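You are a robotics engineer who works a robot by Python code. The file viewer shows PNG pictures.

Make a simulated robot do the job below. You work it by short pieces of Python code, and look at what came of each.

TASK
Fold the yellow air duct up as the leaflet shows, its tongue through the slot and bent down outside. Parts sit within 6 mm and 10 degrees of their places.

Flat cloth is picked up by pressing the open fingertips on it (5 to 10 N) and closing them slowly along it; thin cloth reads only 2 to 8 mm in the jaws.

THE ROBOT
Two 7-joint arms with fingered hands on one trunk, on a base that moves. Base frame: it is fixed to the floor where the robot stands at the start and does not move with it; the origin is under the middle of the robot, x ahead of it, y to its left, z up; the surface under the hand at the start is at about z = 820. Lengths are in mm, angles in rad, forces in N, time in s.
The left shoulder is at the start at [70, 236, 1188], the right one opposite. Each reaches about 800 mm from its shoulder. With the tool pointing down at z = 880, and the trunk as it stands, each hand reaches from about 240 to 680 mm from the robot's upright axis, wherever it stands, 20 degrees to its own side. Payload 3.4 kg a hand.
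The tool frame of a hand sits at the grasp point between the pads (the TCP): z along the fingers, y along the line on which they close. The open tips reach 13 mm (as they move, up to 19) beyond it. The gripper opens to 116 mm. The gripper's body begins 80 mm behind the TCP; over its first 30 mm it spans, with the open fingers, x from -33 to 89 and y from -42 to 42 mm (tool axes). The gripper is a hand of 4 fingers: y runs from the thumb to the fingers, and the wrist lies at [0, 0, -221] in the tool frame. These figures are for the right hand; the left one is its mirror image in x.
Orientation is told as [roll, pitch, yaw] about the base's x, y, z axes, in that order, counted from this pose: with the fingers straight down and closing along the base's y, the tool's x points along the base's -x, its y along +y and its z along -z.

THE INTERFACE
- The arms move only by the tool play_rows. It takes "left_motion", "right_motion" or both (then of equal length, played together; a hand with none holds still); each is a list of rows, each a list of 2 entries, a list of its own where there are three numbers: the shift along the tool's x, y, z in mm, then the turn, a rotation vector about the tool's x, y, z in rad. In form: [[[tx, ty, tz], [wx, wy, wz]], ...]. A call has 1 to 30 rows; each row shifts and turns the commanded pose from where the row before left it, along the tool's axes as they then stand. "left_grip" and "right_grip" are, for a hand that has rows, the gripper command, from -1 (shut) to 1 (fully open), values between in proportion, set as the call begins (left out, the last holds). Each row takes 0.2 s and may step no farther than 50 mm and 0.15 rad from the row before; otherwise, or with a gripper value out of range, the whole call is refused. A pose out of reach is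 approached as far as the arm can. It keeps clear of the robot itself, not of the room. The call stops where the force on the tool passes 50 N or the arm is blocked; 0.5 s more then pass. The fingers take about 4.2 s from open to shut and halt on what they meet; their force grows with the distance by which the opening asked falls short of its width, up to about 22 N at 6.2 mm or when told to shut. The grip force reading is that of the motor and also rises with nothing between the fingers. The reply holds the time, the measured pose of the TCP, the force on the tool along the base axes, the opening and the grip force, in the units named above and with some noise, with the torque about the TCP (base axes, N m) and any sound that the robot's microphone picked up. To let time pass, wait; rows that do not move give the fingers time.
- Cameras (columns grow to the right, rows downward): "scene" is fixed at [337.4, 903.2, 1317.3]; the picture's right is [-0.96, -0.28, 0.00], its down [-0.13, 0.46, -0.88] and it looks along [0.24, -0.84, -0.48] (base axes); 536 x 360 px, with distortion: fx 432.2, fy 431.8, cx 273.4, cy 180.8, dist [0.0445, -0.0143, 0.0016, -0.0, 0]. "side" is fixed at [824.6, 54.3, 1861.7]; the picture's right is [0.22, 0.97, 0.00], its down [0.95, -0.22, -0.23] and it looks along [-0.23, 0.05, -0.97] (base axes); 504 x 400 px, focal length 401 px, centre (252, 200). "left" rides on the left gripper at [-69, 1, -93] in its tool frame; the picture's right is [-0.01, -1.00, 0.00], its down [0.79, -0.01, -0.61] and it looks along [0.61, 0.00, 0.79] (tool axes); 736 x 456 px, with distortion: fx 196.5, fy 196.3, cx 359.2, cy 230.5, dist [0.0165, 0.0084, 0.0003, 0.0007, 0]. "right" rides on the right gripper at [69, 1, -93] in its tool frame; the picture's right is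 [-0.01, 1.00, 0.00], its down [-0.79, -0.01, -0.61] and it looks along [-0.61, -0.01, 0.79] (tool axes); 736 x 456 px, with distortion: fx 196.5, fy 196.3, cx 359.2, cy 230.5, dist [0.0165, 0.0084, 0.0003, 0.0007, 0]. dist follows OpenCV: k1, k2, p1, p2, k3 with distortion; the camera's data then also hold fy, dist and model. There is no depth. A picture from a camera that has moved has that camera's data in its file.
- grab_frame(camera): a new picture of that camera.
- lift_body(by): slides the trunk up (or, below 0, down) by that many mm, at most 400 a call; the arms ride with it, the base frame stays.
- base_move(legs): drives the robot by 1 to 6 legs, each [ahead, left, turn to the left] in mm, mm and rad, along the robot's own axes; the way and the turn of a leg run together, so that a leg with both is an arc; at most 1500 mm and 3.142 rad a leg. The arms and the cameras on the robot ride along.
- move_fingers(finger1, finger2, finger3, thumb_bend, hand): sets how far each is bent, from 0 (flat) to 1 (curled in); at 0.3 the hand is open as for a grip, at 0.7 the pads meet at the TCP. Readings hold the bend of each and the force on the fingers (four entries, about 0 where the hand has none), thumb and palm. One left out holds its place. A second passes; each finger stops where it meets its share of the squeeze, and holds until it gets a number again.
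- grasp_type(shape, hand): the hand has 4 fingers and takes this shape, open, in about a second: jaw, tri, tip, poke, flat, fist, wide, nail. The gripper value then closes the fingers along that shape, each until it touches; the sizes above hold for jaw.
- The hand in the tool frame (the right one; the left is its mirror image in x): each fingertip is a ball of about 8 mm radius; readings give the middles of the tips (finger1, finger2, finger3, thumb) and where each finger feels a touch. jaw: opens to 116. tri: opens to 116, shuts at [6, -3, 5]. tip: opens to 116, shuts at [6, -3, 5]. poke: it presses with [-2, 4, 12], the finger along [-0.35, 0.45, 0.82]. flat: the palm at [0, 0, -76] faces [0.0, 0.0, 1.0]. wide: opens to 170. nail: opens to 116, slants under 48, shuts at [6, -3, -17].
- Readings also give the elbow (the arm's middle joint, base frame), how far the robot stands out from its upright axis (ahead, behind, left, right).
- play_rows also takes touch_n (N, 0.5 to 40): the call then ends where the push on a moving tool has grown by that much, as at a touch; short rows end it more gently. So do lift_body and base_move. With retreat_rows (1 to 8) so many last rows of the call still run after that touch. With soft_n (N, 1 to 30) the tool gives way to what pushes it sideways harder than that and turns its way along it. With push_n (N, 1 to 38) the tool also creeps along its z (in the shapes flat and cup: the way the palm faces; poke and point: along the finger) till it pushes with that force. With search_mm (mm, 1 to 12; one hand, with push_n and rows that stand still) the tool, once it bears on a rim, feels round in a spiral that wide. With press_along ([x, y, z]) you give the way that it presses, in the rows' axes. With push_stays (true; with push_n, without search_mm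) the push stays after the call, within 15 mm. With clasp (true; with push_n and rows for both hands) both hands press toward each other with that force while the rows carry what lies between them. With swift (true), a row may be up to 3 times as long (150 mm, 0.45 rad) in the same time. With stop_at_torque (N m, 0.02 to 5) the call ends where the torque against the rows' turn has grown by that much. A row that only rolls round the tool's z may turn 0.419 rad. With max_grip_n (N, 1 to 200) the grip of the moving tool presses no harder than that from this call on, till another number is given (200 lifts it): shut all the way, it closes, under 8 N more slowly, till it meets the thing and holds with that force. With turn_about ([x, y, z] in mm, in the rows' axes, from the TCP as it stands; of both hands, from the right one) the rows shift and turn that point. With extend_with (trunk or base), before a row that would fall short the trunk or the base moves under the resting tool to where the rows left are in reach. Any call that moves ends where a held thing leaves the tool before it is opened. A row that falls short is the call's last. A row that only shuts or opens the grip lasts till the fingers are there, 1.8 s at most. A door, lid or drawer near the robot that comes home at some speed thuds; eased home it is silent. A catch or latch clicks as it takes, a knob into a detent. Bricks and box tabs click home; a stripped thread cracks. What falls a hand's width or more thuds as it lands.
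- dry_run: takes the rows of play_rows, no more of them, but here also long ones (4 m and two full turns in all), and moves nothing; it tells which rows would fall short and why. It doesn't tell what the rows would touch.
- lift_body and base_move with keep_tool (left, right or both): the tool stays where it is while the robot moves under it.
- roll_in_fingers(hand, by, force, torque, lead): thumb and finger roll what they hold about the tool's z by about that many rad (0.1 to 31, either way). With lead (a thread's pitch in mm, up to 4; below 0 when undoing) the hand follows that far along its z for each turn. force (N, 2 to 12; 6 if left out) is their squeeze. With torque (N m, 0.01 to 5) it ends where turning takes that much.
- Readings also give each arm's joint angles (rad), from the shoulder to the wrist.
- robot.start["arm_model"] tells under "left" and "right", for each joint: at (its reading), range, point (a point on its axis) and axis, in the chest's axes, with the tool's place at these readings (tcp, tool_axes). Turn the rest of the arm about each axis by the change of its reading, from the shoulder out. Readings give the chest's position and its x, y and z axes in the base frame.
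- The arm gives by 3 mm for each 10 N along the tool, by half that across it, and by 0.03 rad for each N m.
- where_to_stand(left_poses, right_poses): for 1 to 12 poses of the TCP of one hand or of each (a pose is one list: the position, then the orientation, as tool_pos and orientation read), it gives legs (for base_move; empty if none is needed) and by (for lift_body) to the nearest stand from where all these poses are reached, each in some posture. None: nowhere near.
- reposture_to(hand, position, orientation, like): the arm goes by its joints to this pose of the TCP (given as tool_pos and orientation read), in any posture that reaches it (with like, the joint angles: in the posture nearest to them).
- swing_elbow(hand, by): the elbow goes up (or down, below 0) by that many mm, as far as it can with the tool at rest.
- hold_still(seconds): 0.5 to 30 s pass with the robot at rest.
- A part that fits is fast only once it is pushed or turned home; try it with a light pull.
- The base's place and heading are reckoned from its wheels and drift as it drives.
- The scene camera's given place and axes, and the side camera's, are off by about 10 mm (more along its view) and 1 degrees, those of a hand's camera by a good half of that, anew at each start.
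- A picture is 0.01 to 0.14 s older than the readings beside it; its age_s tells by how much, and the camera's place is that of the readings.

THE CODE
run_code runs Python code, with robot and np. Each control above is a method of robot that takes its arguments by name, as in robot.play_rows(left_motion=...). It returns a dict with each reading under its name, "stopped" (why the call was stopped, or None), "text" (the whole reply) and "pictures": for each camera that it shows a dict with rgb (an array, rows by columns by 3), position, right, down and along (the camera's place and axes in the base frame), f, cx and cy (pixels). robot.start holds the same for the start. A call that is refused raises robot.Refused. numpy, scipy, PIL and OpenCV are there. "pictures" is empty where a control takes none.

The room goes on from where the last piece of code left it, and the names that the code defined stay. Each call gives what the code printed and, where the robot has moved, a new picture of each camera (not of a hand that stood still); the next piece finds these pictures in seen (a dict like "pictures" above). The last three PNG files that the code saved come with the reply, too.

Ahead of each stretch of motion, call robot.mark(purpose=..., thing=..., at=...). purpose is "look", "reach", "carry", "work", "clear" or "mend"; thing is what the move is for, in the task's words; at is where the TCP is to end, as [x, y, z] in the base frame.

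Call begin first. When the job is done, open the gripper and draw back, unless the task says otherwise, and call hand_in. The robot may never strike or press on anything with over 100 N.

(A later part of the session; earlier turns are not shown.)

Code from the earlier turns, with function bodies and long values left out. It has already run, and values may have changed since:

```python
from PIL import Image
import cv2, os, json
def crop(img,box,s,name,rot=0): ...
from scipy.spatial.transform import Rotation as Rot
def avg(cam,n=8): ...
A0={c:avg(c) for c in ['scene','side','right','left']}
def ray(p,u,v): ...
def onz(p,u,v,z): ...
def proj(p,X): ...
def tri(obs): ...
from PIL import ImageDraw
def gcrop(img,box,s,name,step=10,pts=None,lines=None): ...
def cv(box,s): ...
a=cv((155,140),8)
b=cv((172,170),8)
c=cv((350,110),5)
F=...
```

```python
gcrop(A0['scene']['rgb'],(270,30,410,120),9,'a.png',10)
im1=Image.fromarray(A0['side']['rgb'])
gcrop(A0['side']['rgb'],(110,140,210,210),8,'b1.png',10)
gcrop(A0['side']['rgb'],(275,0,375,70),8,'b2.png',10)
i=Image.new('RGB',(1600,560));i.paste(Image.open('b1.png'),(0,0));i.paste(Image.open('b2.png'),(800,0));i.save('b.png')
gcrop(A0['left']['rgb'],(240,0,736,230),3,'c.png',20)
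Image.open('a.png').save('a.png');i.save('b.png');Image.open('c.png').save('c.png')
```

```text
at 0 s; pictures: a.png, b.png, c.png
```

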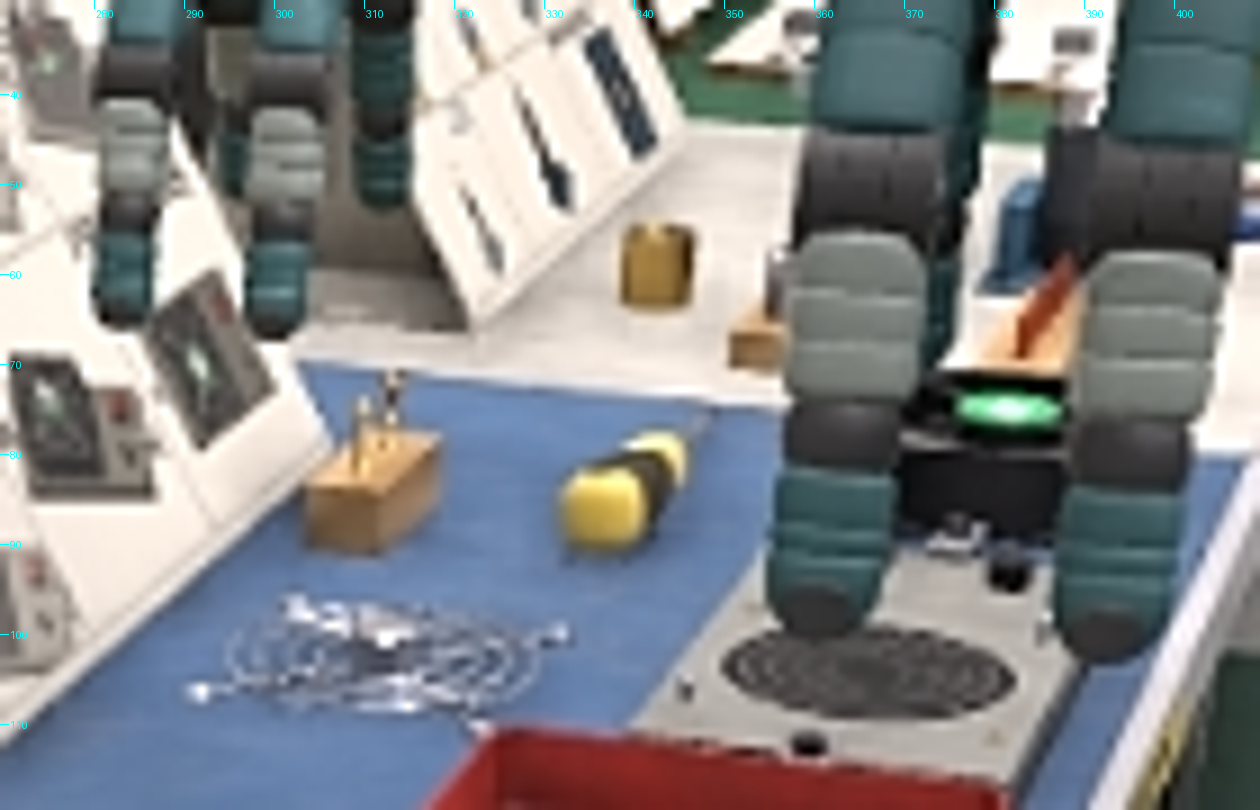

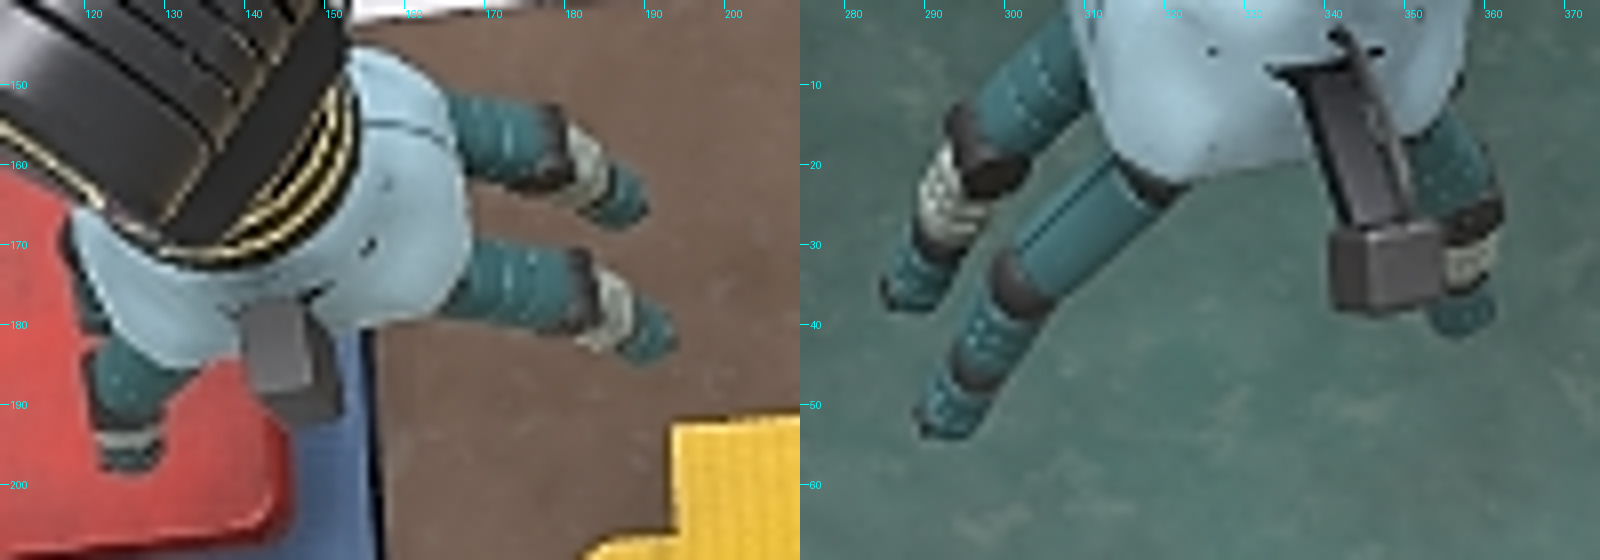

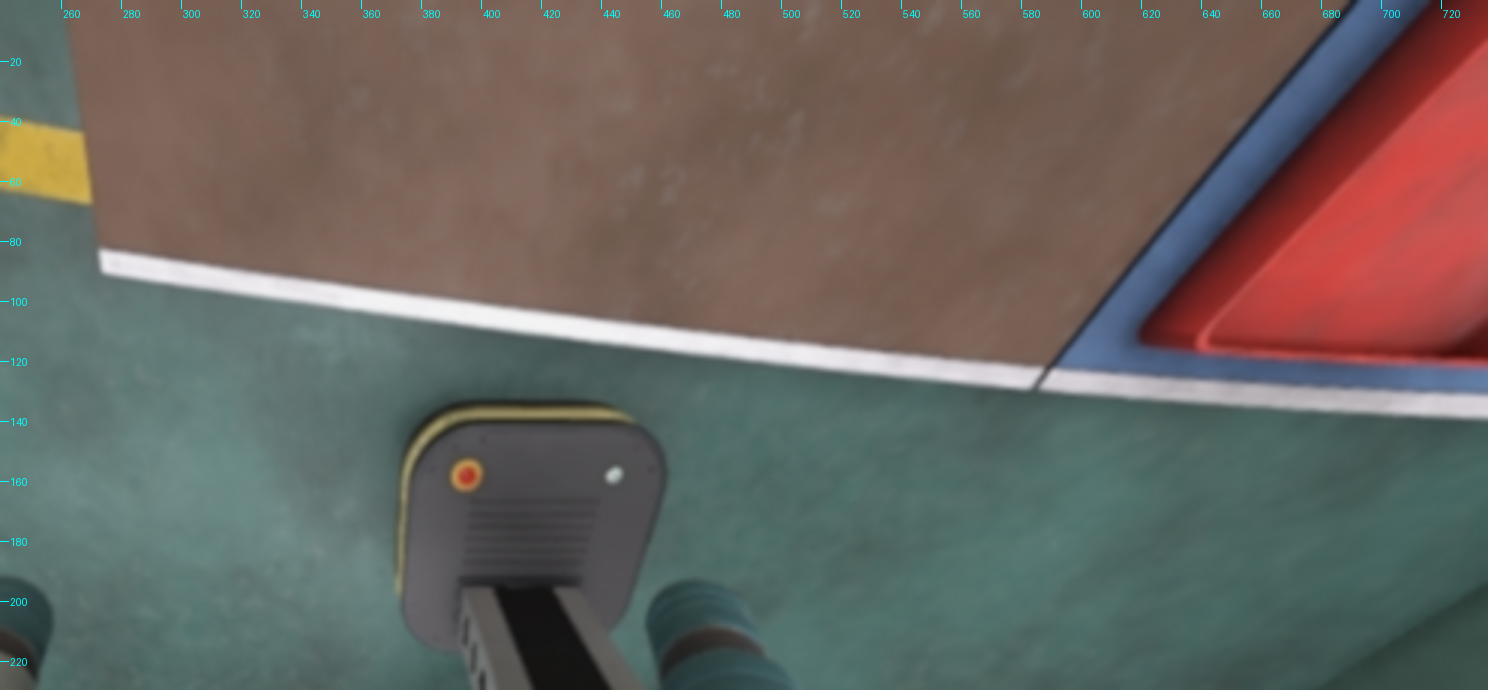

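```python
from scipy.optimize import least_squares
R0=np.diag([-1.,1,-1])
def ori2R(o): return Rot.from_euler('xyz',o).as_matrix()@R0
def R2ori(R): return Rot.from_matrix(R@R0.T).as_euler('xyz')
def tips(r,h):
    return np.array(r[h+'_tool_pos'])+np.array(r[h+'_fingertips'])@ori2R(r[h+'_orientation']).T
S=robot.start
TL=tips(S,'left');TR=tips(S,'right')
print(TL,TR)
for cam in ['scene','side']:
    print(cam,proj(A0[cam],TL).round(1),proj(A0[cam],TR).round(1),proj(A0[cam],A0['left']['position']),proj(A0[cam],A0['right']['position']))
print(proj(A0['right'],TR),proj(A0['left'],TL))
```

```text
[[ 382.17126177  371.66436555 1142.02202689]
 [ 344.07099897  371.40246702 1141.9848269 ]
 [ 343.43850738  239.90542551 1142.97882311]
 [ 382.03866398  239.16412815 1142.1195276 ]] [[ 544.35392039  -22.83716161 1069.75552332]
 [ 582.05377534  -22.0617604  1070.14242124]
 [ 582.41647451 -153.561298   1070.04212169]
 [ 544.61562022 -154.43690141 1069.25552557]]
scene [[357.  101.8]
 [388.3 104.5]
 [393.9  75.8]
 [367.4  74.5]] [[300.1  71.2]
 [283.4  69.9]
 [297.1  56.6]
 [312.2  57.8]] [[332.03115592  10.24408343]] [[331.28790304  19.99136133]]
side [[355.3  43.5]
 [350.   27.6]
 [288.1  39.6]
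 [292.3  56.2]] [[185.5 169.5]
 [189.3 186.4]
 [125.7 200.5]
 [122.6 183.3]] [[342.04108349  40.3911974 ]] [[137.83775958 134.74758499]]
[[477.01578343 195.55889222]
 [458.23471381 247.01811727]
 [261.5008207  248.52357368]
 [239.26049541 197.47747496]] [[239.18185207 191.52318192]
 [260.75661051 244.52102272]
 [460.57442303 247.66771351]
 [484.62216089 193.8992649 ]]
at 0 s; pictures: none, as the robot has not moved
```

```python
a3=cv((0,0),3);c22=cv((0,0),2.2);a9=cv((270,30),9);b1=cv((110,140),8);b2=lambda X,Y:cv((275,0),8)(X-800,Y);l3=cv((240,0),3)
known=[('scene',TL[0],a9(822,583)),('scene',TL[1],a9(1112,606)),('scene',TR[0],a9(274,310)),('scene',TR[1],a9(122,298)),('scene',TR[3],a9(383,181)),
('side',TR[0],b1(615,198)),('side',TR[1],b1(646,333)),('side',TR[2],b1(130,445)),('side',TL[0],b2(1461,304)),('side',TL[2],b2(914,283)),('side',TL[3],b2(947,411)),
('right',TR[0],c22(1033,432)),('right',TR[3],c22(536,434)),('right',TR[2],c22(580,537)),('right',TR[1],c22(995,537)),
('left',TL[3],l3(695,624)),]
free={'tabNL':{'scene':a3(912,979),'side':a3(1078,351),'left':l3(102,273)},
'tabNLi':{'scene':a3(893,973),'side':a3(1080,362),'left':l3(99,249)},
'tabNR':{'scene':a3(1130,476),'left':l3(1035,389)},
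'tabFL':{'scene':a3(37,713),'side':a3(1198,987)},
'lfTL':{'scene':a3(202,249),'side':a3(1115,917),'right':c22(1316,905)},
'lfTR':{'scene':a3(582,112),'side':a3(442,999)},
'lfBL':{'scene':a3(482,667),'side':a3(994,727),'right':c22(1171,499)},
'lfBR':{'scene':a3(752,418),'side':a3(508,783),'right':c22(740,462)},
'l2BL':{'scene':a3(792,351),'side':a3(308,846)},
'l2TL':{'scene':a3(643,74),'side':a3(168,1090)},
'grill':{'side':a3(90,753),'right':c22(283,352)},
}
def adj(p,d):
    q=dict(p); Rm=np.stack([p['right'],p['down'],p['along']],1)
    u,_,vt=np.linalg.svd(Rm);Rm=u@vt
    q['position']=p['position']+Rm@d[:3]
    Rn=Rm@Rot.from_rotvec(d[3:6]).as_matrix()
    q['right'],q['down'],q['along']=Rn.T
    return q
def blankpts(g):
    x0,y0,z0,yaw,W,L1,L2,L3,L4,a4,a2,a3_,tw,sl,sw=g
    e=np.array([np.cos(yaw),np.sin(yaw),0]);l=np.array([-np.sin(yaw),np.cos(yaw),0]);z=np.array([0,0,1.])
    O=np.array([x0,y0,z0])
    h41=O+l*L1/2;h12=O-l*L1/2
    d4=l*np.cos(a4)+z*np.sin(a4);d2=-l*np.cos(a2)+z*np.sin(a2);d3=-l*np.cos(a2+a3_)+z*np.sin(a2+a3_)
    h23=h12+d2*L2
    o={}
    for k,c_,w in [('4',h41+d4*L4,W),('41',h41,W),('12',h12,W),('23',h23,W),('3',h23+d3*L3,W),('t',h23+d3*L3,tw),('s',h41+d4*sl,sw)]:
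        o[k+'n']=c_-e*w/2;o[k+'f']=c_+e*w/2
    return o
cams=['scene','side','right','left']
g0=np.array([637,175,822,-.135,130,110,75,106,92,0,0,0,56,75,59])
fk=list(free)
X0=[tri([(A0[c_],*uv) for c_,uv in free[k].items()])[0] for k in fk]
def res(x):
    D=x[:24].reshape(4,6);g=x[24:39];X=x[39:].reshape(-1,3)
    C={c_:adj(A0[c_],D[i]) for i,c_ in enumerate(cams)}
    r=[]
    B=blankpts(g)
    for k,v in F.items():
        for c_,uv in zip(cams,v):
            if uv: r+=list((proj(C[c_],B[k])[0]-uv)/0.4)
    for c_,P_,uv in known: r+=list((proj(C[c_],P_)[0]-uv)/(0.7 if c_ in cams[:2] else 2))
    for k,P_ in zip(fk,X):
        for c_,uv in free[k].items(): r+=list((proj(C[c_],P_)[0]-uv)/0.6)
        if k.startswith('tab'): r.append((P_[2]-(g[2]-1.5))/1.0)
    for i in range(4):
        s=1 if i<2 else .6
        r+=list(D[i]/(s*np.array([8,8,12,.014,.014,.014])))
    return np.array(r)
sol=least_squares(res,np.r_[np.zeros(24),g0,np.ravel(X0)],x_scale='jac')
x=sol.x;cov=np.linalg.inv(sol.jac.T@sol.jac);sd=np.sqrt(np.diag(cov))
np.set_printoptions(suppress=True,precision=3,linewidth=150)
print(2*sol.cost,len(sol.fun));print(x[:24].reshape(4,6));print(x[24:39]);print(sd[24:39])
for k,P_ in zip(fk,x[39:].reshape(-1,3)):print(k,P_)
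DC={c_:x[:24].reshape(4,6)[i] for i,c_ in enumerate(cams)}
G=x[24:39].copy()
```

```text
50.00873350998431 196
[[-3.947 -2.632 14.476 -0.015  0.004  0.007]
 [-6.48   1.533  0.011 -0.011  0.006 -0.001]
 [ 1.856  2.254 -5.675  0.003 -0.004 -0.002]
 [ 2.383 -5.662 -8.695  0.004 -0.003  0.001]]
[636.101 187.056 821.527  -0.136 130.172 111.354  75.35  108.112  92.6     0.005  -0.003   0.007  56.555  74.519  58.65 ]
[0.893 0.918 1.261 0.002 0.459 0.652 0.62  0.562 0.589 0.006 0.01  0.015 0.738 0.567 0.629]
tabNL [424.531 454.971 819.524]
tabNLi [434.897 453.801 819.38 ]
tabNR [ 363.047 -117.987  819.972]
tabFL [993.563 391.514 819.556]
lfTL [ 899.052  266.112 1084.286]
lfTR [ 852.992 -153.539 1083.117]
lfBL [748.055 282.153 823.475]
lfBR [ 701.848 -136.647  824.325]
l2BL [ 716.56  -309.748  823.628]
l2TL [ 867.767 -323.113 1084.573]
grill [ 598.937 -476.782  830.236]
at 0 s; pictures: none, as the robot has not moved
```

```python
AM=S['arm_model']
def fk_(h,q,allp=False):
    m=AM[h];Rr=np.eye(3);t=np.zeros(3);pts=[]
    for i in range(7):
        p=np.array(m['point'][i]);ax=np.array(m['axis'][i]);ax=ax/np.linalg.norm(ax)
        pts.append(Rr@p+t)
        Ri=Rot.from_rotvec(ax*(q[i]-m['at'][i])).as_matrix()
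        t=t+Rr@(p-Ri@p);Rr=Rr@Ri
    P_=Rr@np.array(m['tcp'])+t;Rt=Rr@np.array(m['tool_axes']).T
    return (P_,Rt,pts) if allp else (P_,Rt)
def ik(h,P_,Rt,q0,w=.5):
    rg=np.array(AM[h]['range'])
    def f(q):
        p,R_=fk_(h,q)
        return np.r_[p-P_,200*Rot.from_matrix(R_@Rt.T).as_rotvec(),w*(q-q0)]
    s=least_squares(f,np.clip(q0,rg[:,0]+.02,rg[:,1]-.02),bounds=(rg[:,0],rg[:,1]))
    return s.x,np.linalg.norm(s.fun[:6])
def rv(v): return Rot.from_rotvec(v).as_matrix()
ex,ey,ez=np.eye(3)
L1,L2,L3,L4,W=111.2,75.2,108.,92.5,130.
# poses in the duct frame (x along hinges away from robot, y left, z up; origin centre of panel 1)
def panel3(a2,a3):
    h23=np.array([0,-L1/2,0])+rv(-ex*a2)@(-ey*L2)
    return h23,rv(-ex*(a2+a3))
def panel4(a4): return np.array([0,L1/2,0]),rv(ex*a4)
beta=np.radians(20)
RgR=rv(-ez*beta)@np.stack([ey,ez,ex],1); pgR=np.array([-65+16,-41,0.])-RgR[:,2]*5
RgL=np.stack([-ey,-ez,ex],1); pgL=np.array([-65+13,37,0.])-RgL[:,2]*5
def poseR(a2,a3):
    o,R_=panel3(a2,a3);return o+R_@pgR,R_@RgR
def poseL(a4):
    o,R_=panel4(a4);return o+R_@pgL,R_@RgL
for D in [520,580]:
  Oc=np.array([D+30,20,821-1188.])
  for q0 in ([0.2,0.5,-0.3,1.5,0,-0.8,2.3],[0.2,0.5,-0.3,1.5,-2.3,0.8,-.8]):
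    q=np.array(q0)
    for a2,a3 in [(0,0),(45,0),(90,0),(90,45),(90,93)]:
        p,R_=poseR(*np.radians([a2,a3]));q,e=ik('right',p+Oc,R_,q);print(D,'R',a2,a3,q.round(2),round(e,1),fk_('right',q,1)[2][3].round())
  for q0 in ([0.2,0.5,0.3,1.5,0,-0.8,-.8],[0.2,0.5,0.3,1.5,-2.3,0.8,2.3]):
    q=np.array(q0)
    for a4 in [0,45,90]:
        p,R_=poseL(np.radians(a4));q,e=ik('left',p+Oc,R_,q);print(D,'L',a4,q.round(2),round(e,1),fk_('left',q,1)[2][3].round())
for uv in [(378,246),(365,300),(295,300),(130,285),(385,372)]: print(uv,onz(A0['left'],*uv,0))
```

```text
520 R 0 0 [ 0.17  0.36 -1.08  1.52 -1.3  -1.36  1.85] 0.0 [ 126. -309. -259.]
520 R 45 0 [ 0.25  0.39 -1.17  1.61 -1.47 -1.4   1.07] 0.0 [ 143. -316. -252.]
520 R 90 0 [ 0.34  0.34 -1.27  1.6  -1.57 -1.27  0.31] 0.0 [ 165. -303. -248.]
520 R 90 45 [ 0.41  0.46 -1.34  1.7  -1.46 -1.06 -0.44] 0.0 [ 176. -332. -234.]
520 R 90 93 [ 0.57  0.54 -1.48  1.82 -1.05 -1.   -1.4 ] 0.0 [ 203. -353. -209.]
520 R 0 0 [ 1.29 -0.02 -2.57  1.52 -2.86  1.93 -0.47] 20.9 [ 323. -217.  -97.]
520 R 45 0 [ 1.49 -0.08 -2.57  1.67 -2.86  2.01 -1.25] 41.9 [ 336. -201.  -44.]
520 R 90 0 [ 1.6  -0.26 -2.57  1.7  -2.86  2.01 -2.07] 50.4 [ 328. -151.  -15.]
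520 R 90 45 [ 1.69 -0.3  -2.57  1.81 -2.86  1.89 -2.84] 65.0 [ 324. -141.    9.]
520 R 90 93 [ 2.15 -0.4  -2.57  2.17 -2.7   1.46 -3.  ] 126.1 [ 285. -116.  116.]
520 L 0 [ 0.01  0.43 -0.93  1.63 -1.51 -0.92 -1.22] 0.0 [  87.  329. -257.]
520 L 45 [ 0.03  0.45 -0.95  1.72 -1.42 -0.95 -2.12] 0.0 [  92.  333. -255.]
520 L 90 [ 0.08  0.4  -1.01  1.72 -1.38 -1.   -2.97] 0.0 [ 104.  320. -258.]
520 L 0 [-0.39 -0.22 -0.19  1.63 -2.86 -0.33 -0.54] 0.0 [  -7.  170. -256.]
520 L 45 [-0.42 -0.28 -0.2   1.72 -2.86 -0.26 -1.39] 0.0 [ -14.  155. -250.]
520 L 90 [-0.43 -0.35 -0.23  1.72 -2.86 -0.26 -2.25] 0.0 [ -14.  136. -243.]
580 R 0 0 [ 0.33  0.29 -1.08  1.33 -1.22 -1.28  1.89] 0.0 [ 166. -290. -251.]
580 R 45 0 [ 0.41  0.33 -1.19  1.43 -1.37 -1.35  1.14] 0.0 [ 184. -300. -241.]
580 R 90 0 [ 0.51  0.29 -1.31  1.41 -1.45 -1.25  0.41] 0.0 [ 207. -288. -231.]
580 R 90 45 [ 0.6   0.4  -1.41  1.51 -1.36 -1.04 -0.33] 0.0 [ 220. -318. -214.]
580 R 90 93 [ 0.78  0.48 -1.59  1.64 -0.94 -0.96 -1.26] 0.0 [ 247. -338. -181.]
580 R 0 0 [ 1.31 -0.03 -2.57  1.32 -2.86  1.74 -0.52] 20.2 [ 324. -213.  -94.]
580 R 45 0 [ 1.45 -0.1  -2.57  1.45 -2.86  1.93 -1.29] 36.2 [ 333. -193.  -55.]
580 R 90 0 [ 1.58 -0.25 -2.57  1.51 -2.86  1.89 -2.1 ] 54.9 [ 328. -154.  -22.]
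580 R 90 45 [ 1.69 -0.27 -2.57  1.63 -2.86  1.7  -2.89] 73.0 [ 328. -150.    8.]
580 R 90 93 [ 2.15 -0.4  -2.57  2.04 -2.65  1.38 -3.  ] 149.3 [ 285. -116.  116.]
580 L 0 [ 0.17  0.36 -0.91  1.46 -1.46 -0.85 -1.19] 0.0 [ 128.  311. -257.]
580 L 45 [ 0.2   0.39 -0.96  1.55 -1.34 -0.89 -2.09] 0.0 [ 135.  318. -253.]
580 L 90 [ 0.27  0.36 -1.04  1.55 -1.28 -0.96 -2.93] 0.0 [ 151.  308. -251.]
580 L 0 [-0.18 -0.25 -0.12  1.46 -2.86 -0.29 -0.53] 0.0 [  49.  164. -265.]
580 L 45 [-0.21 -0.31 -0.13  1.55 -2.86 -0.22 -1.39] 0.0 [  42.  148. -259.]
580 L 90 [-0.21 -0.39 -0.14  1.55 -2.86 -0.22 -2.25] 0.0 [  42.  129. -252.]
(378, 246) [-682.139  136.417    0.   ]
(365, 300) [-1469.866   224.553     0.   ]
(295, 300) [-1474.52    983.455     0.   ]
(130, 285) [-1200.586  2500.603     0.   ]
(385, 372) [-3598.981  -179.036     0.   ]
at 0 s; pictures: none, as the robot has not moved
```

```python
def pose(r,h): return np.array(r[h+'_tool_pos'],float),ori2R(r[h+'_orientation'])
def rows_from(start,poses):
    p,R_=start;out=[]
    for p2,R2 in poses:
        out.append([list(map(float,R_.T@(p2-p))),list(map(float,Rot.from_matrix(R_.T@R2).as_rotvec()))]);p,R_=p2,R2
    return out
Rv=rv(ey*np.pi/2);Ov=np.array([400,20,980.])
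def V(pr,off=np.zeros(3)): return Ov+Rv@pr[0]+off,Rv@pr[1]
Ls=[V(poseL(np.pi/2),ey*d) for d in [150,100,80,60,50,40,30,20,10,0,-10]]
Rs=[V(poseR(np.pi/2,np.pi/2))]*len(Ls)
for kw in ({},dict(left_grip=-1,right_grip=-1)):
    try:
        r=robot.dry_run(left_motion=rows_from(pose(S,'left'),Ls),right_motion=rows_from(pose(S,'right'),Rs),**kw);print(r['text'],r.keys())
    except Exception as e: print('ERR',e)
```

```text
left hand would fall short: row 9, 10, 11 (row 9: joint 1, 2 at its end (1 is at the shoulder); short by 7.0 mm and 0.0 rad; another posture of the arm reaches the last pose; with extend_with the robot looks for a place from which the rows are in reach)
left fingertips at the last pose, as now bent (base frame): [[455.0, 132.0, 1031.0], [417.0, 131.0, 1031.0], [417.0, -1.0, 1031.0], [455.0, 0.0, 1031.0]]
right fingertips at the last pose, as now bent (base frame): [[408.0, -12.0, 1022.0], [408.0, 23.0, 1035.0], [540.0, 23.0, 1035.0], [540.0, -13.0, 1022.0]] dict_keys(['stopped', 'text', 'left hand would fall short', 'left fingertips at the last pose, as now bent (base frame)', 'right fingertips at the last pose, as now bent (base frame)', 'pictures'])
left hand would fall short: row 9, 10, 11 (row 9: joint 1, 2 at its end (1 is at the shoulder); short by 7.0 mm and 0.0 rad; another posture of the arm reaches the last pose; with extend_with the robot looks for a place from which the rows are in reach)
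left fingertips at the last pose, as now bent (base frame): [[455.0, 132.0, 1031.0], [417.0, 131.0, 1031.0], [417.0, -1.0, 1031.0], [455.0, 0.0, 1031.0]]
right fingertips at the last pose, as now bent (base frame): [[408.0, -12.0, 1022.0], [408.0, 23.0, 1035.0], [540.0, 23.0, 1035.0], [540.0, -13.0, 1022.0]] dict_keys(['stopped', 'text', 'left hand would fall short', 'left fingertips at the last pose, as now bent (base frame)', 'right fingertips at the last pose, as now bent (base frame)', 'pictures'])
at 0 s; pictures: scene, side
```

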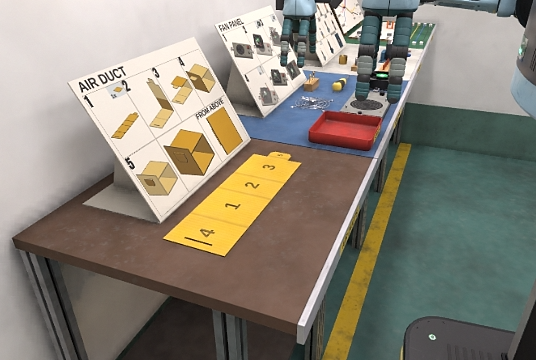

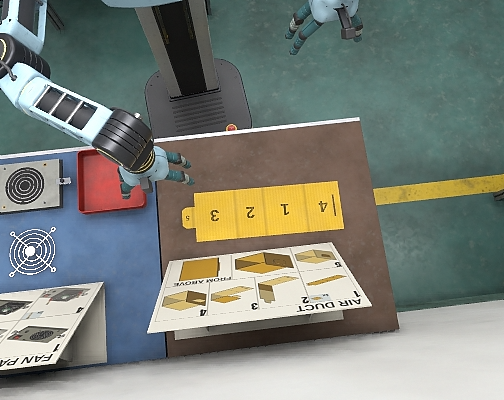

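```python
for Ov in [np.array([430,70,900.]),np.array([380,80,850.])]:
    Ls=[V(poseL(np.pi/2),ey*d) for d in [150,100,80,60,50,40,30,20,10,0,-10,-20,-30,-40]]
    Rs=[V(poseR(np.pi/2,np.pi/2))]*len(Ls)
    r=robot.dry_run(left_motion=rows_from(pose(S,'left'),Ls),right_motion=rows_from(pose(S,'right'),Rs));print(r['text'])
```

```text
left hand would fall short: row 11, 12, 13, 14 (row 11: joint 1, 2 at its end (1 is at the shoulder); short by 12.0 mm and 0.0 rad; another posture of the arm reaches the last pose; with extend_with the robot looks for a place from which the rows are in reach)
left fingertips at the last pose, as now bent (base frame): [[485.0, 152.0, 951.0], [447.0, 152.0, 951.0], [447.0, 20.0, 951.0], [485.0, 20.0, 951.0]]
right fingertips at the last pose, as now bent (base frame): [[438.0, 37.0, 942.0], [438.0, 73.0, 955.0], [570.0, 73.0, 955.0], [570.0, 37.0, 942.0]]
left hand would fall short: row 12, 13, 14 (row 12: joint 1, 2 at its end (1 is at the shoulder); short by 7.0 mm and 0.0 rad; another posture of the arm reaches the last pose; with extend_with the robot looks for a place from which the rows are in reach)
left fingertips at the last pose, as now bent (base frame): [[435.0, 162.0, 901.0], [397.0, 162.0, 901.0], [397.0, 30.0, 901.0], [435.0, 30.0, 901.0]]
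right fingertips at the last pose, as now bent (base frame): [[388.0, 48.0, 892.0], [388.0, 83.0, 905.0], [520.0, 83.0, 905.0], [520.0, 47.0, 892.0]]
at 0 s; pictures: scene, side
```

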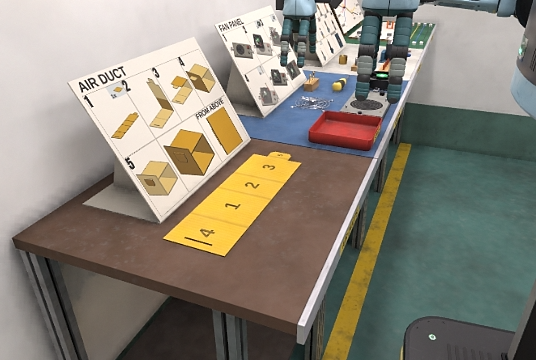

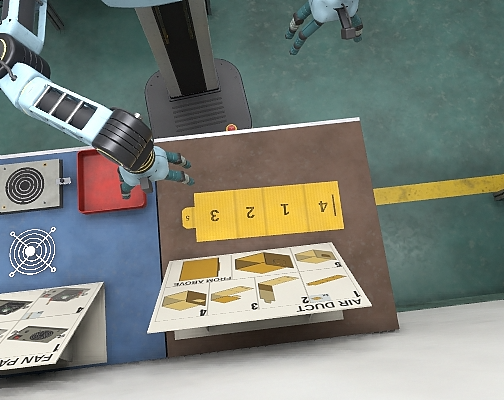

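```python
ds=[150,100,80,60,50,40,30,20,10,0,-10,-20,-30,-40]
def short(r): return [l for l in r['text'].split('\n') if 'fingertips' not in l]
Ov=np.array([430,70,900.])
Ls=[V(poseL(np.pi/2),ey*d) for d in ds];Rs=[V(poseR(np.pi/2,np.pi/2),-ey*200)]*len(Ls)
print(short(robot.dry_run(left_motion=rows_from(pose(S,'left'),Ls),right_motion=rows_from(pose(S,'right'),Rs))))
for pit,Ov in [(60,[520,70,900.]),(45,[560,70,950.]),(30,[600,70,1050.]),(0,[600,70,1200.]),(0,[600,70,821.])]:
    Ov=np.array(Ov);Rv=rv(ey*np.radians(pit))
    Ls=[V(poseL(np.pi/2),ey*d) for d in ds];Rs=[V(poseR(np.pi/2,np.pi/2))]*len(Ls)
    print(pit,short(robot.dry_run(left_motion=rows_from(pose(S,'left'),Ls),right_motion=rows_from(pose(S,'right'),Rs))))
```

```text
['left hand would fall short: row 11, 12, 13, 14 (row 11: joint 1, 2 at its end (1 is at the shoulder); short by 12.0 mm and 0.0 rad; another posture of the arm reaches the last pose; with extend_with the robot looks for a place from which the rows are in reach)']
60 ['left hand would fall short: row 13, 14 (row 13: joint 1, 2 at its end (1 is at the shoulder); short by 10.0 mm and 0.0 rad; another posture of the arm reaches the last pose; with extend_with the robot looks for a place from which the rows are in reach)']
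45 ['left hand would fall short: row 14 (row 14: joint 1, 2 at its end (1 is at the shoulder); short by 6.0 mm and 0.0 rad; another posture of the arm reaches the last pose; with extend_with the robot looks for a place from which the rows are in reach)']
30 ['every row is in reach']
0 ['left hand would fall short: row 1, 2, 3 (row 1: joint 5 at its end (1 is at the shoulder); short by 4.0 mm and 0.035 rad; another posture of the arm reaches the last pose; with extend_with the robot looks for a place from which the rows are in reach)']
0 ['left hand would fall short: row 1, 2, 3, 4, 5, 6, 7, 8, 9, 10, 11, 12, 13, 14 (row 1: joint 5 at its end (1 is at the shoulder); short by 127.0 mm and 0.576 rad; another posture of the arm reaches the last pose; with extend_with the robot looks for a place from which the rows are in reach)', 'right hand would fall short: row 1, 2, 3, 4, 5, 6, 7, 8, 9, 10, 11, 12, 13, 14 (row 1: joint 3, 5 at its end (1 is at the shoulder); short by 33.0 mm and 0.349 rad; another posture of the arm reaches the last pose; with extend_with the robot looks for a place from which the rows are in reach)']
at 0 s; pictures: scene, side
```

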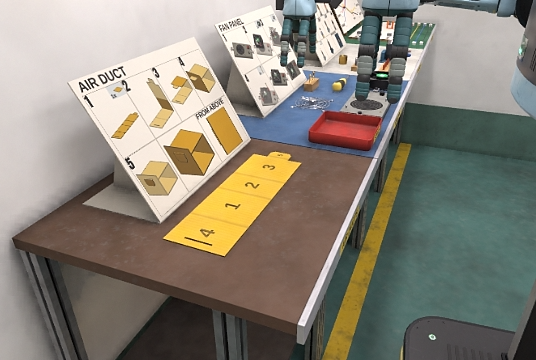

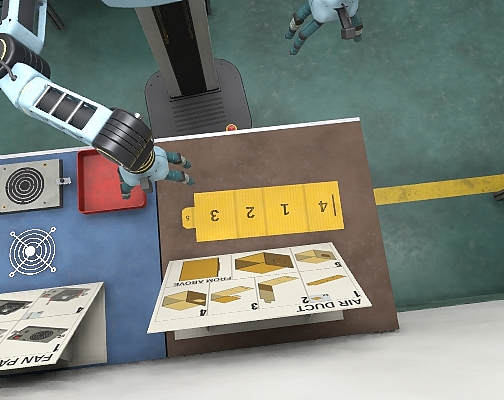

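```python
from scipy.spatial.transform import Slerp
CMD={h:pose(S,h) for h in ['left','right']}
LAST=S
def ease(n):
    t=np.arange(1,n+1)/n; return 0.5-0.5*np.cos(np.pi*t)
def interp(a,b,s):
    w=Rot.from_matrix(a[1].T@b[1]).as_rotvec()
    return a[0]+(b[0]-a[0])*s,a[1]@rv(w*s)
def line(a,b,n): return [interp(a,b,s) for s in ease(n)]
def show(r,hs=('left','right')):
    print('t',r['t'],'stopped:',r['stopped'],{k:v for k,v in r.items() if 'sound' in k or 'heard' in k})
    for h in hs:
        print(h,r[h+'_tool_pos'],r[h+'_orientation'],'F',r[h+'_contact_force'],'T',r[h+'_torque'],'open',r[h+'_opening'],'gf',r[h+'_finger_force'],r[h+'_finger forces'],'q',r[h+'_joint angles'])
    ex_=[k for k in r if k not in S]
    if ex_: print({k:r[k] for k in ex_})
def play(L=None,R=None,dry=False,**kw):
    global LAST
    m={}
    if L is not None: m['left_motion']=rows_from(CMD['left'],L)
    if R is not None: m['right_motion']=rows_from(CMD['right'],R)
    if dry:
        r=robot.dry_run(**m);print(short(r));return 'every row is in reach' in r['text']
    r=robot.play_rows(**m,**kw);LAST=r
    for h,P_ in (('left',L),('right',R)):
        if P_ is not None:
            CMD[h]=P_[-1] if not r['stopped'] and 'push_n' not in kw else pose(r,h)
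    show(r,[h for h,P_ in (('left',L),('right',R)) if P_ is not None])
    return r
O0=G[:3].copy();yaw0=G[3];RD0=rv(ez*yaw0);e0,l0=RD0[:,0],RD0[:,1]
Rdrag=RD0@rv(-ey*np.radians(20))@R0
cpt=O0-l0*30
pdrag=cpt+ez*8-Rdrag@np.array([19,0,5.])
print(pdrag)
pre=(pdrag+ez*12,Rdrag)
a_=CMD['left']
path=[]
for s in ease(16):
    p,R_=interp(a_,pre,s);ctrl=pre[0]+np.array([-20,10,140])
    p=(1-s)**2*a_[0]+2*s*(1-s)*ctrl+s*s*pre[0];path.append((p,R_))
if play(L=path+[(pdrag,Rdrag),(pdrag-e0*100,Rdrag),(pdrag-e0*212,Rdrag),(pdrag-e0*212+ez*60,Rdrag)],dry=True):
    robot.mark(purpose='reach',thing='yellow air duct',at=list(map(float,pdrag)))
    r=play(L=path)
```

```text
[648.024 155.143 840.724]
['left hand would fall short: row 9, 10, 11, 12, 13, 14, 15, 16, 17, 18, 19 (row 9: joint 1, 2 at its end (1 is at the shoulder); short by 15.0 mm and 0.017 rad; another posture of the arm reaches the last pose; with extend_with the robot looks for a place from which the rows are in reach)']
at 0 s; pictures: scene, side
```

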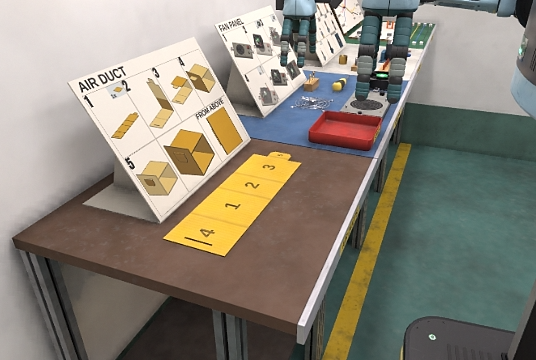

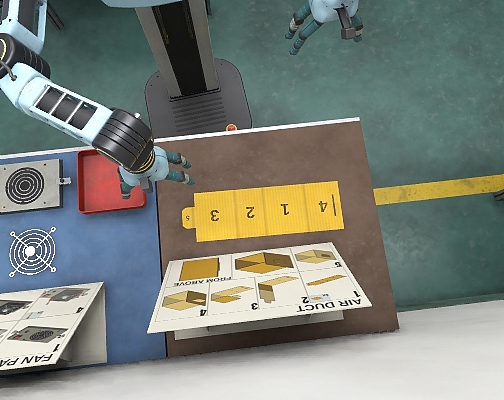

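```python
def chest(r): return np.array(r['chest position']),np.array(r['chest axes']).T
def ikw(h,pr,q0,r=None,ch=None,w=.5):
    c0,Rc=ch or chest(r or LAST);return ik(h,Rc.T@(pr[0]-c0),Rc.T@pr[1],np.array(q0,float),w)
def jpath(h,qa,qb,n=10,ch=None):
    c0,Rc=ch or chest(LAST)
    for s in np.linspace(0,1,n+1):
        p,R_,pts=fk_(h,qa+(qb-qa)*s,1);print(round(s,1),'tcp',(c0+Rc@p).round(),'z',(Rc@R_[:,2]).round(2),'wrist',(c0+Rc@pts[5]).round(),'elb',(c0+Rc@pts[3]).round())
pre1=(pdrag+ez*70-e0*20,Rdrag)
qa=np.array(S['left_joint angles'])
qb,e=ikw('left',pre1,[1.2,0.4,-1.3,1.0,-1.5,1.2,-1.7]);print(qb,e)
jpath('left',qa,qb)
q=qb
for pr in [(pdrag,Rdrag),(pdrag-e0*100,Rdrag),(pdrag-e0*212,Rdrag)]:
    q,e=ikw('left',pr,q);print(q,e)
```

```text
[ 1.316  0.544 -1.396  1.308 -1.998  1.27  -0.927] 0.0028148077458367117
0.0 tcp [ 359.  305. 1149.] z [ 0.  0. -1.] wrist [ 359.  305. 1370.] elb [  95.  457. 1351.]
0.1 tcp [ 385.  352. 1140.] z [ 0.1  -0.1  -0.99] wrist [ 362.  374. 1359.] elb [  81.  482. 1311.]
0.2 tcp [ 407.  388. 1116.] z [ 0.18 -0.19 -0.97] wrist [ 368.  429. 1330.] elb [  78.  500. 1267.]
0.3 tcp [ 431.  408. 1079.] z [ 0.23 -0.25 -0.94] wrist [ 381.  464. 1288.] elb [  86.  509. 1223.]
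0.4 tcp [ 457.  409. 1036.] z [ 0.24 -0.3  -0.92] wrist [ 403.  476. 1240.] elb [ 105.  509. 1181.]
0.5 tcp [486. 389. 992.] z [ 0.24 -0.34 -0.91] wrist [ 433.  464. 1194.] elb [ 134.  500. 1147.]
0.6 tcp [516. 353. 955.] z [ 0.22 -0.34 -0.91] wrist [ 467.  429. 1156.] elb [ 169.  484. 1121.]
0.7 tcp [546. 305. 926.] z [ 0.21 -0.32 -0.92] wrist [ 500.  376. 1131.] elb [ 208.  460. 1107.]
0.8 tcp [574. 253. 908.] z [ 0.21 -0.26 -0.94] wrist [ 527.  311. 1117.] elb [ 247.  429. 1104.]
0.9 tcp [601. 203. 903.] z [ 0.25 -0.16 -0.95] wrist [ 545.  239. 1114.] elb [ 282.  393. 1113.]
1.0 tcp [628. 158. 911.] z [ 0.34 -0.05 -0.94] wrist [ 553.  168. 1119.] elb [ 312.  354. 1130.]
[ 1.226  0.419 -1.431  1.06  -2.03   1.113 -1.01 ] 0.0009210420226301593
[ 1.152  0.747 -1.459  1.665 -2.158  1.187 -0.713] 0.0018777343927980862
[ 1.064  1.023 -1.502  2.144 -2.305  1.235 -0.483] 0.0013474833369040906
at 0 s; pictures: none, as the robot has not moved
```

```python
fl=lambda v:[float(a) for a in v]
robot.mark(purpose='reach',thing='yellow air duct',at=fl(pdrag))
r=robot.reposture_to(hand='left',position=fl(pre1[0]),orientation=fl(R2ori(pre1[1])),like=fl(qb));LAST=r
print(r['text'])
CMD['left']=pre1
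A1={c:avg(c,6) for c in ['scene','side','left']};r1=r
```

```text
t: 3.6
left_tool_pos: [628.3, 158.2, 911.5]
left_orientation: [0.0, -0.35, -0.133]
left_contact_force: [0.0, 0.4, -0.2]
left_torque: [-0.03, -0.01, 0.0]
left_opening: 115.8
left_finger_force: 0.0
left_shape: jaw
left_bend: [0.3, 0.3, 0.3, 0.3]
left_finger forces: [0.0, 0.0, 0.1, 0.1, 0.1, 0.0]
left_fingertips: [[-19.4, 65.8, 5.3], [18.7, 65.5, 5.3], [19.2, -66.0, 4.7], [-19.4, -66.7, 5.6]]
left_joint angles: [1.316, 0.557, -1.393, 1.339, -2.004, 1.279, -0.909]
left_elbow: [309.2, 359.1, 1130.3]
right_tool_pos: [563.2, -88.6, 1074.8]
right_orientation: [0.0, 0.003, 0.002]
right_contact_force: [0.1, 0.6, -0.5]
right_torque: [0.0, -0.02, -0.01]
right_opening: 115.9
right_finger_force: 0.0
right_shape: jaw
right_bend: [0.3, 0.3, 0.3, 0.3]
right_finger forces: [0.0, 0.1, 0.1, 0.0, 0.0, 0.0]
right_fingertips: [[18.5, 65.3, 5.2], [-19.2, 66.0, 4.7], [-19.3, -65.5, 4.8], [18.5, -66.3, 5.7]]
right_joint angles: [1.613, 0.264, -1.251, 1.1, -1.689, 1.881, 2.395]
right_elbow: [340.8, -284.9, 1208.2]
trunk travel left (down, up): [-694.0, 246.0]
robot x, y, heading: [-0.3, -4.6, 0.001]
stands out: [678.0, 263.0, 428.0, 356.0]
chest position: [4.7, -0.4, 1187.1]
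chest axes: [[1.0, 0.0, -0.0036], [0.0, 1.0, -0.0004], [0.0036, 0.0004, 1.0]]
at 4 s; pictures: scene, left, side
```

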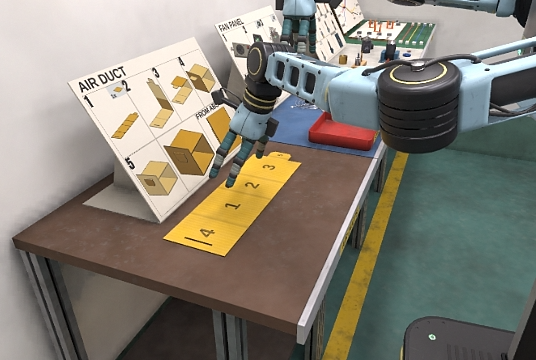

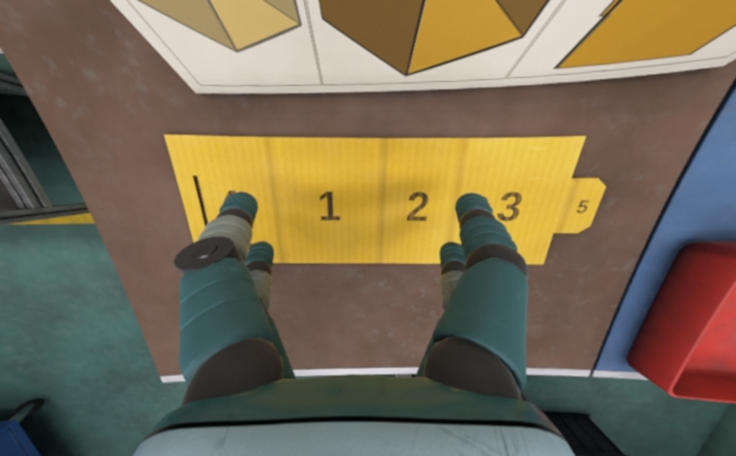

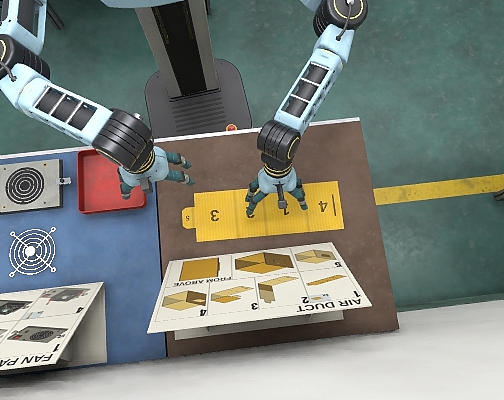

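```python
def rect(p,O,U,Vv,ur,vr,s,key='f32'):
    us=np.arange(ur[0],ur[1],1/s);vs=np.arange(vr[0],vr[1],1/s)
    X=O+us[None,:,None]*U+vs[:,None,None]*Vv
    uv=proj(p,X.reshape(-1,3)).reshape(len(vs),len(us),2).astype(np.float32)
    return cv2.remap(p[key].astype(np.float32),uv[...,0],uv[...,1],cv2.INTER_CUBIC),us,vs
def rsave(im,us,vs,name,step=10):
    I=Image.fromarray(np.clip(im,0,255).astype(np.uint8));d=ImageDraw.Draw(I);s=1/(us[1]-us[0])
    for u in range(int(np.ceil(us[0]/step))*step,int(us[-1]),step):
        X=(u-us[0])*s;d.line([(X,0),(X,8)],fill=(0,255,255));d.text((X+1,8),str(u),fill=(0,255,255))
    for v in range(int(np.ceil(vs[0]/step))*step,int(vs[-1]),step):
        Y=(v-vs[0])*s;d.line([(0,Y),(8,Y)],fill=(0,255,255));d.text((10,Y-5),str(v),fill=(0,255,255))
    I.save(name)
pl=adj(A1['left'],DC['left'])
im,us,vs=rect(pl,O0,-l0,-e0,(-170,290),(-85,85),3.5);rsave(im,us,vs,'a.png',20)
gcrop(A1['scene']['rgb'],(195,70,315,200),8,'b.png',10,pts=proj(adj(A1['scene'],DC['scene']),np.vstack([tips(r1,'left'),pl['position'],A1['left']['position']])))
gcrop(A1['side']['rgb'],(235,130,330,225),9,'c.png',10,pts=proj(adj(A1['side'],DC['side']),np.vstack([tips(r1,'left'),pl['position'],A1['left']['position']])))
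```

```text
at 4 s; pictures: a.png, b.png, c.png
```

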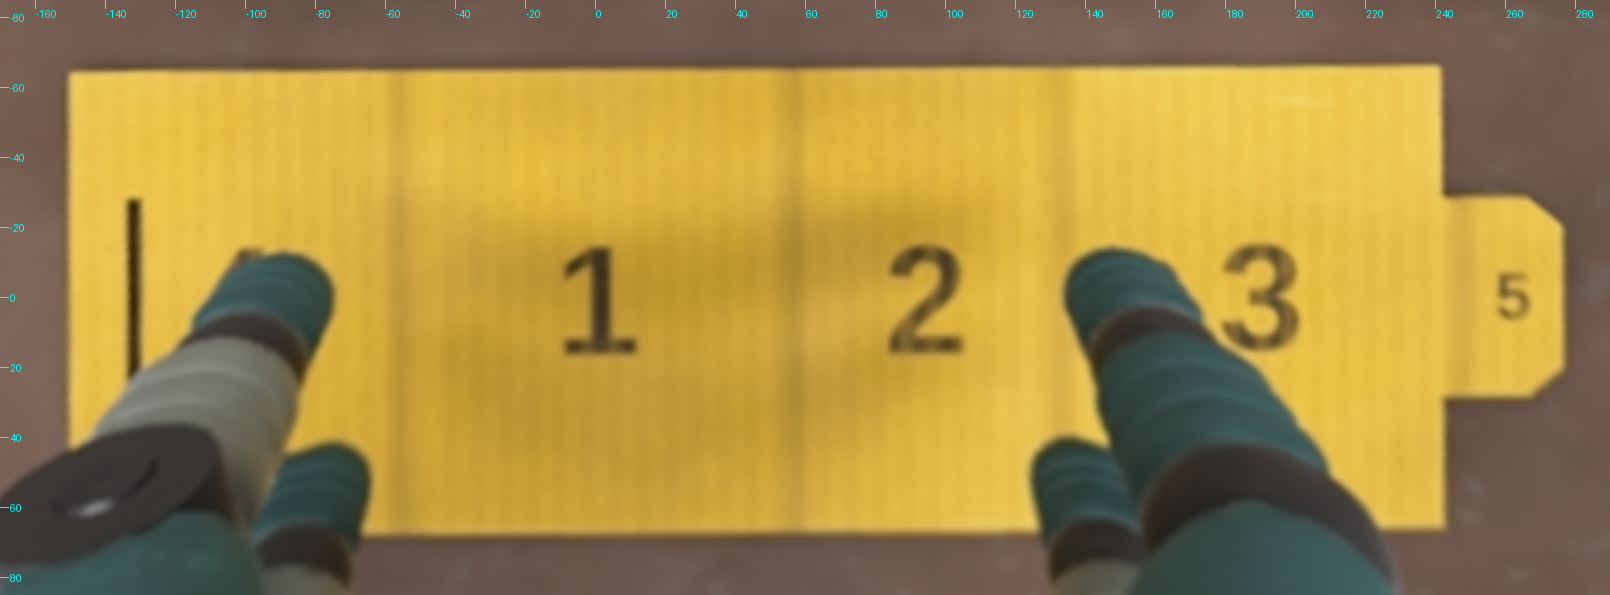

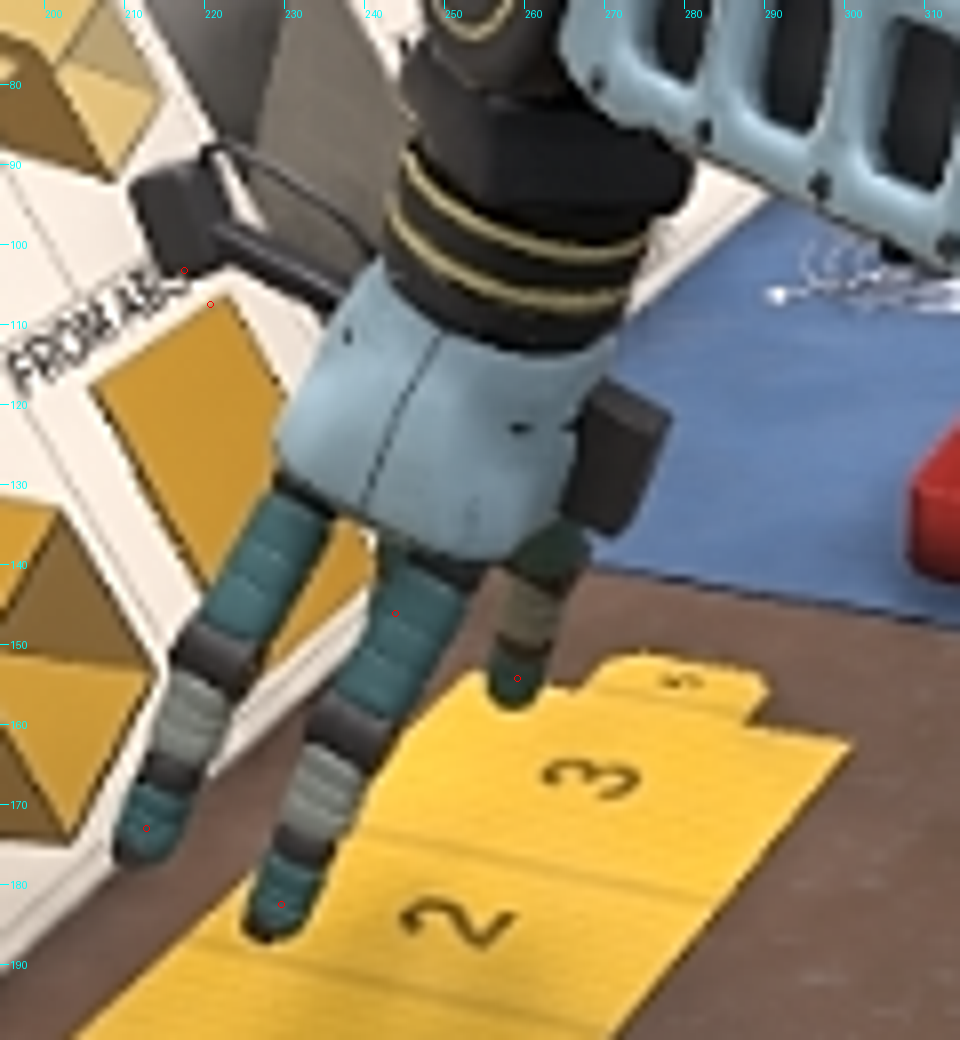

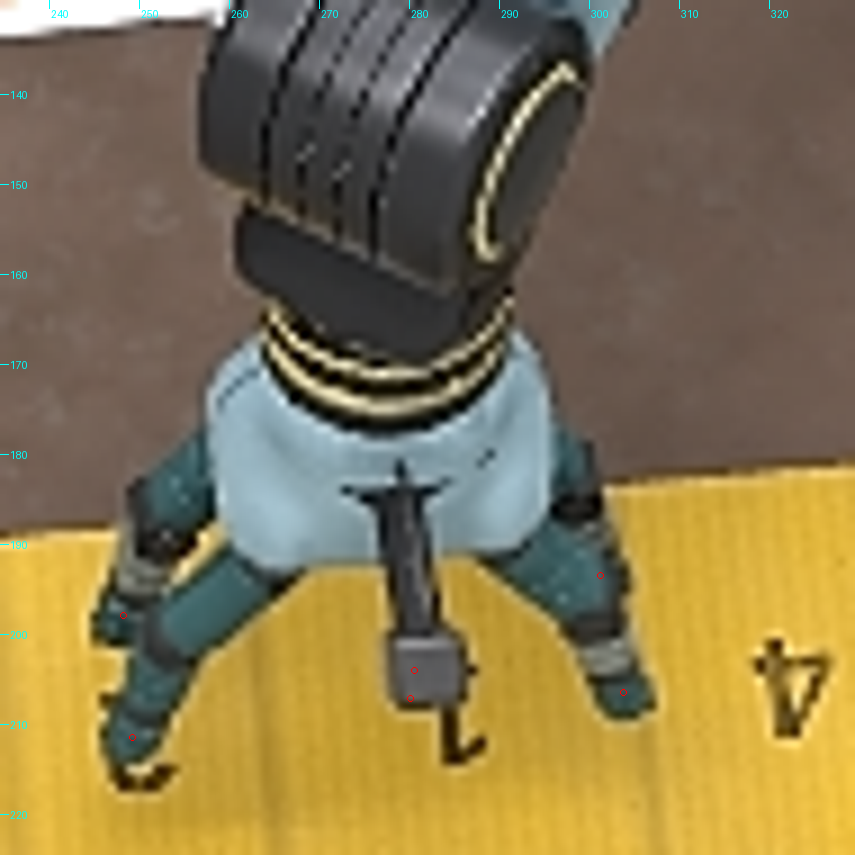

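```python
pre=(pdrag+ez*7,Rdrag)
play(L=line(CMD['left'],pre,6))
r=play(L=[(pdrag+ez*z,Rdrag) for z in np.arange(6,-6.5,-1.0)],touch_n=3)
print(tips(r,'left'));print(r['text'])
A2={c:avg(c,6) for c in ['scene','side','left']};r2=r
```

```text
t 5.1 stopped: None {}
left [649.0, 157.1, 848.5] [0.001, -0.346, -0.133] F [0.0, -0.5, -0.7] T [0.05, -0.06, 0.0] open 115.8 gf 0.1 [0.0, 0.1, 0.0, 0.1, 0.0, 0.0] q [1.237, 0.445, -1.424, 1.11, -2.032, 1.14, -0.99]
{"left joints allow a turn about the tool's z of": [1.92, -4.363]}
t 7.9 stopped: stopped in row 12 (left hand): the force on the tool changed by as much as was asked; the commanded pose now lies on the row's line, as far along as the tool got {}
left [647.1, 154.6, 841.5] [-0.001, -0.349, -0.134] F [0.2, 0.7, 0.9] T [0.01, 0.0, 0.0] open 115.8 gf 0.0 [0.0, 0.5, 0.6, 0.0, 0.1, 0.1] q [1.227, 0.435, -1.429, 1.093, -2.037, 1.124, -0.99]
{'left_touch': [None, [21.1, 67.1, 11.0], [20.6, -65.8, 10.8], None], "left joints allow a turn about the tool's z of": [1.92, -4.363], 'stopped in row 12 (left hand)': "the force on the tool changed by as much as was asked; the commanded pose now lies on the row's line, as far along as the tool got"}
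[[675.776 217.124 843.092]
 [639.922 223.371 831.027]
 [621.971  91.386 830.58 ]
 [658.13   85.804 842.934]]
t: 7.9
left_tool_pos: [647.1, 154.6, 841.5]
left_orientation: [-0.001, -0.349, -0.134]
left_contact_force: [0.2, 0.7, 0.9]
left_torque: [0.01, 0.0, 0.0]
left_opening: 115.8
left_finger_force: 0.0
left_shape: jaw
left_bend: [0.3, 0.3, 0.3, 0.3]
left_finger forces: [0.0, 0.5, 0.6, 0.0, 0.1, 0.1]
left_fingertips: [[-19.4, 65.8, 5.3], [18.9, 67.2, 4.2], [19.2, -66.0, 4.7], [-19.4, -66.7, 5.6]]
left_touch: [-, [21.1, 67.1, 11.0], [20.6, -65.8, 10.8], -]
left_joint angles: [1.227, 0.435, -1.429, 1.093, -2.037, 1.124, -0.99]
left_elbow: [315.3, 325.7, 1103.5]
right_tool_pos: [563.1, -88.6, 1074.8]
right_orientation: [0.0, 0.003, 0.002]
right_contact_force: [-0.6, 0.6, 0.3]
right_torque: [0.0, -0.03, -0.05]
right_opening: 115.9
right_finger_force: 0.0
right_shape: jaw
right_bend: [0.3, 0.3, 0.3, 0.3]
right_finger forces: [0.0, 0.0, 0.1, 0.0, 0.0, 0.0]
right_fingertips: [[18.5, 65.3, 5.2], [-19.2, 66.0, 4.7], [-19.3, -65.5, 4.8], [18.5, -66.3, 5.7]]
right_joint angles: [1.613, 0.264, -1.251, 1.098, -1.689, 1.881, 2.393]
right_elbow: [340.8, -284.9, 1208.2]
left joints allow a turn about the tool's z of: [1.92, -4.363]
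trunk travel left (down, up): [-694.0, 246.0]
robot x, y, heading: [-0.3, -4.6, 0.001]
stands out: [699.0, 263.0, 395.0, 356.0]
chest position: [4.5, -0.4, 1187.1]
chest axes: [[1.0, 0.0, -0.0035], [0.0, 1.0, -0.0003], [0.0035, 0.0003, 1.0]]
stopped in row 12 (left hand): the force on the tool changed by as much as was asked; the commanded pose now lies on the row's line, as far along as the tool got
at 8 s; pictures: scene, left, side
```

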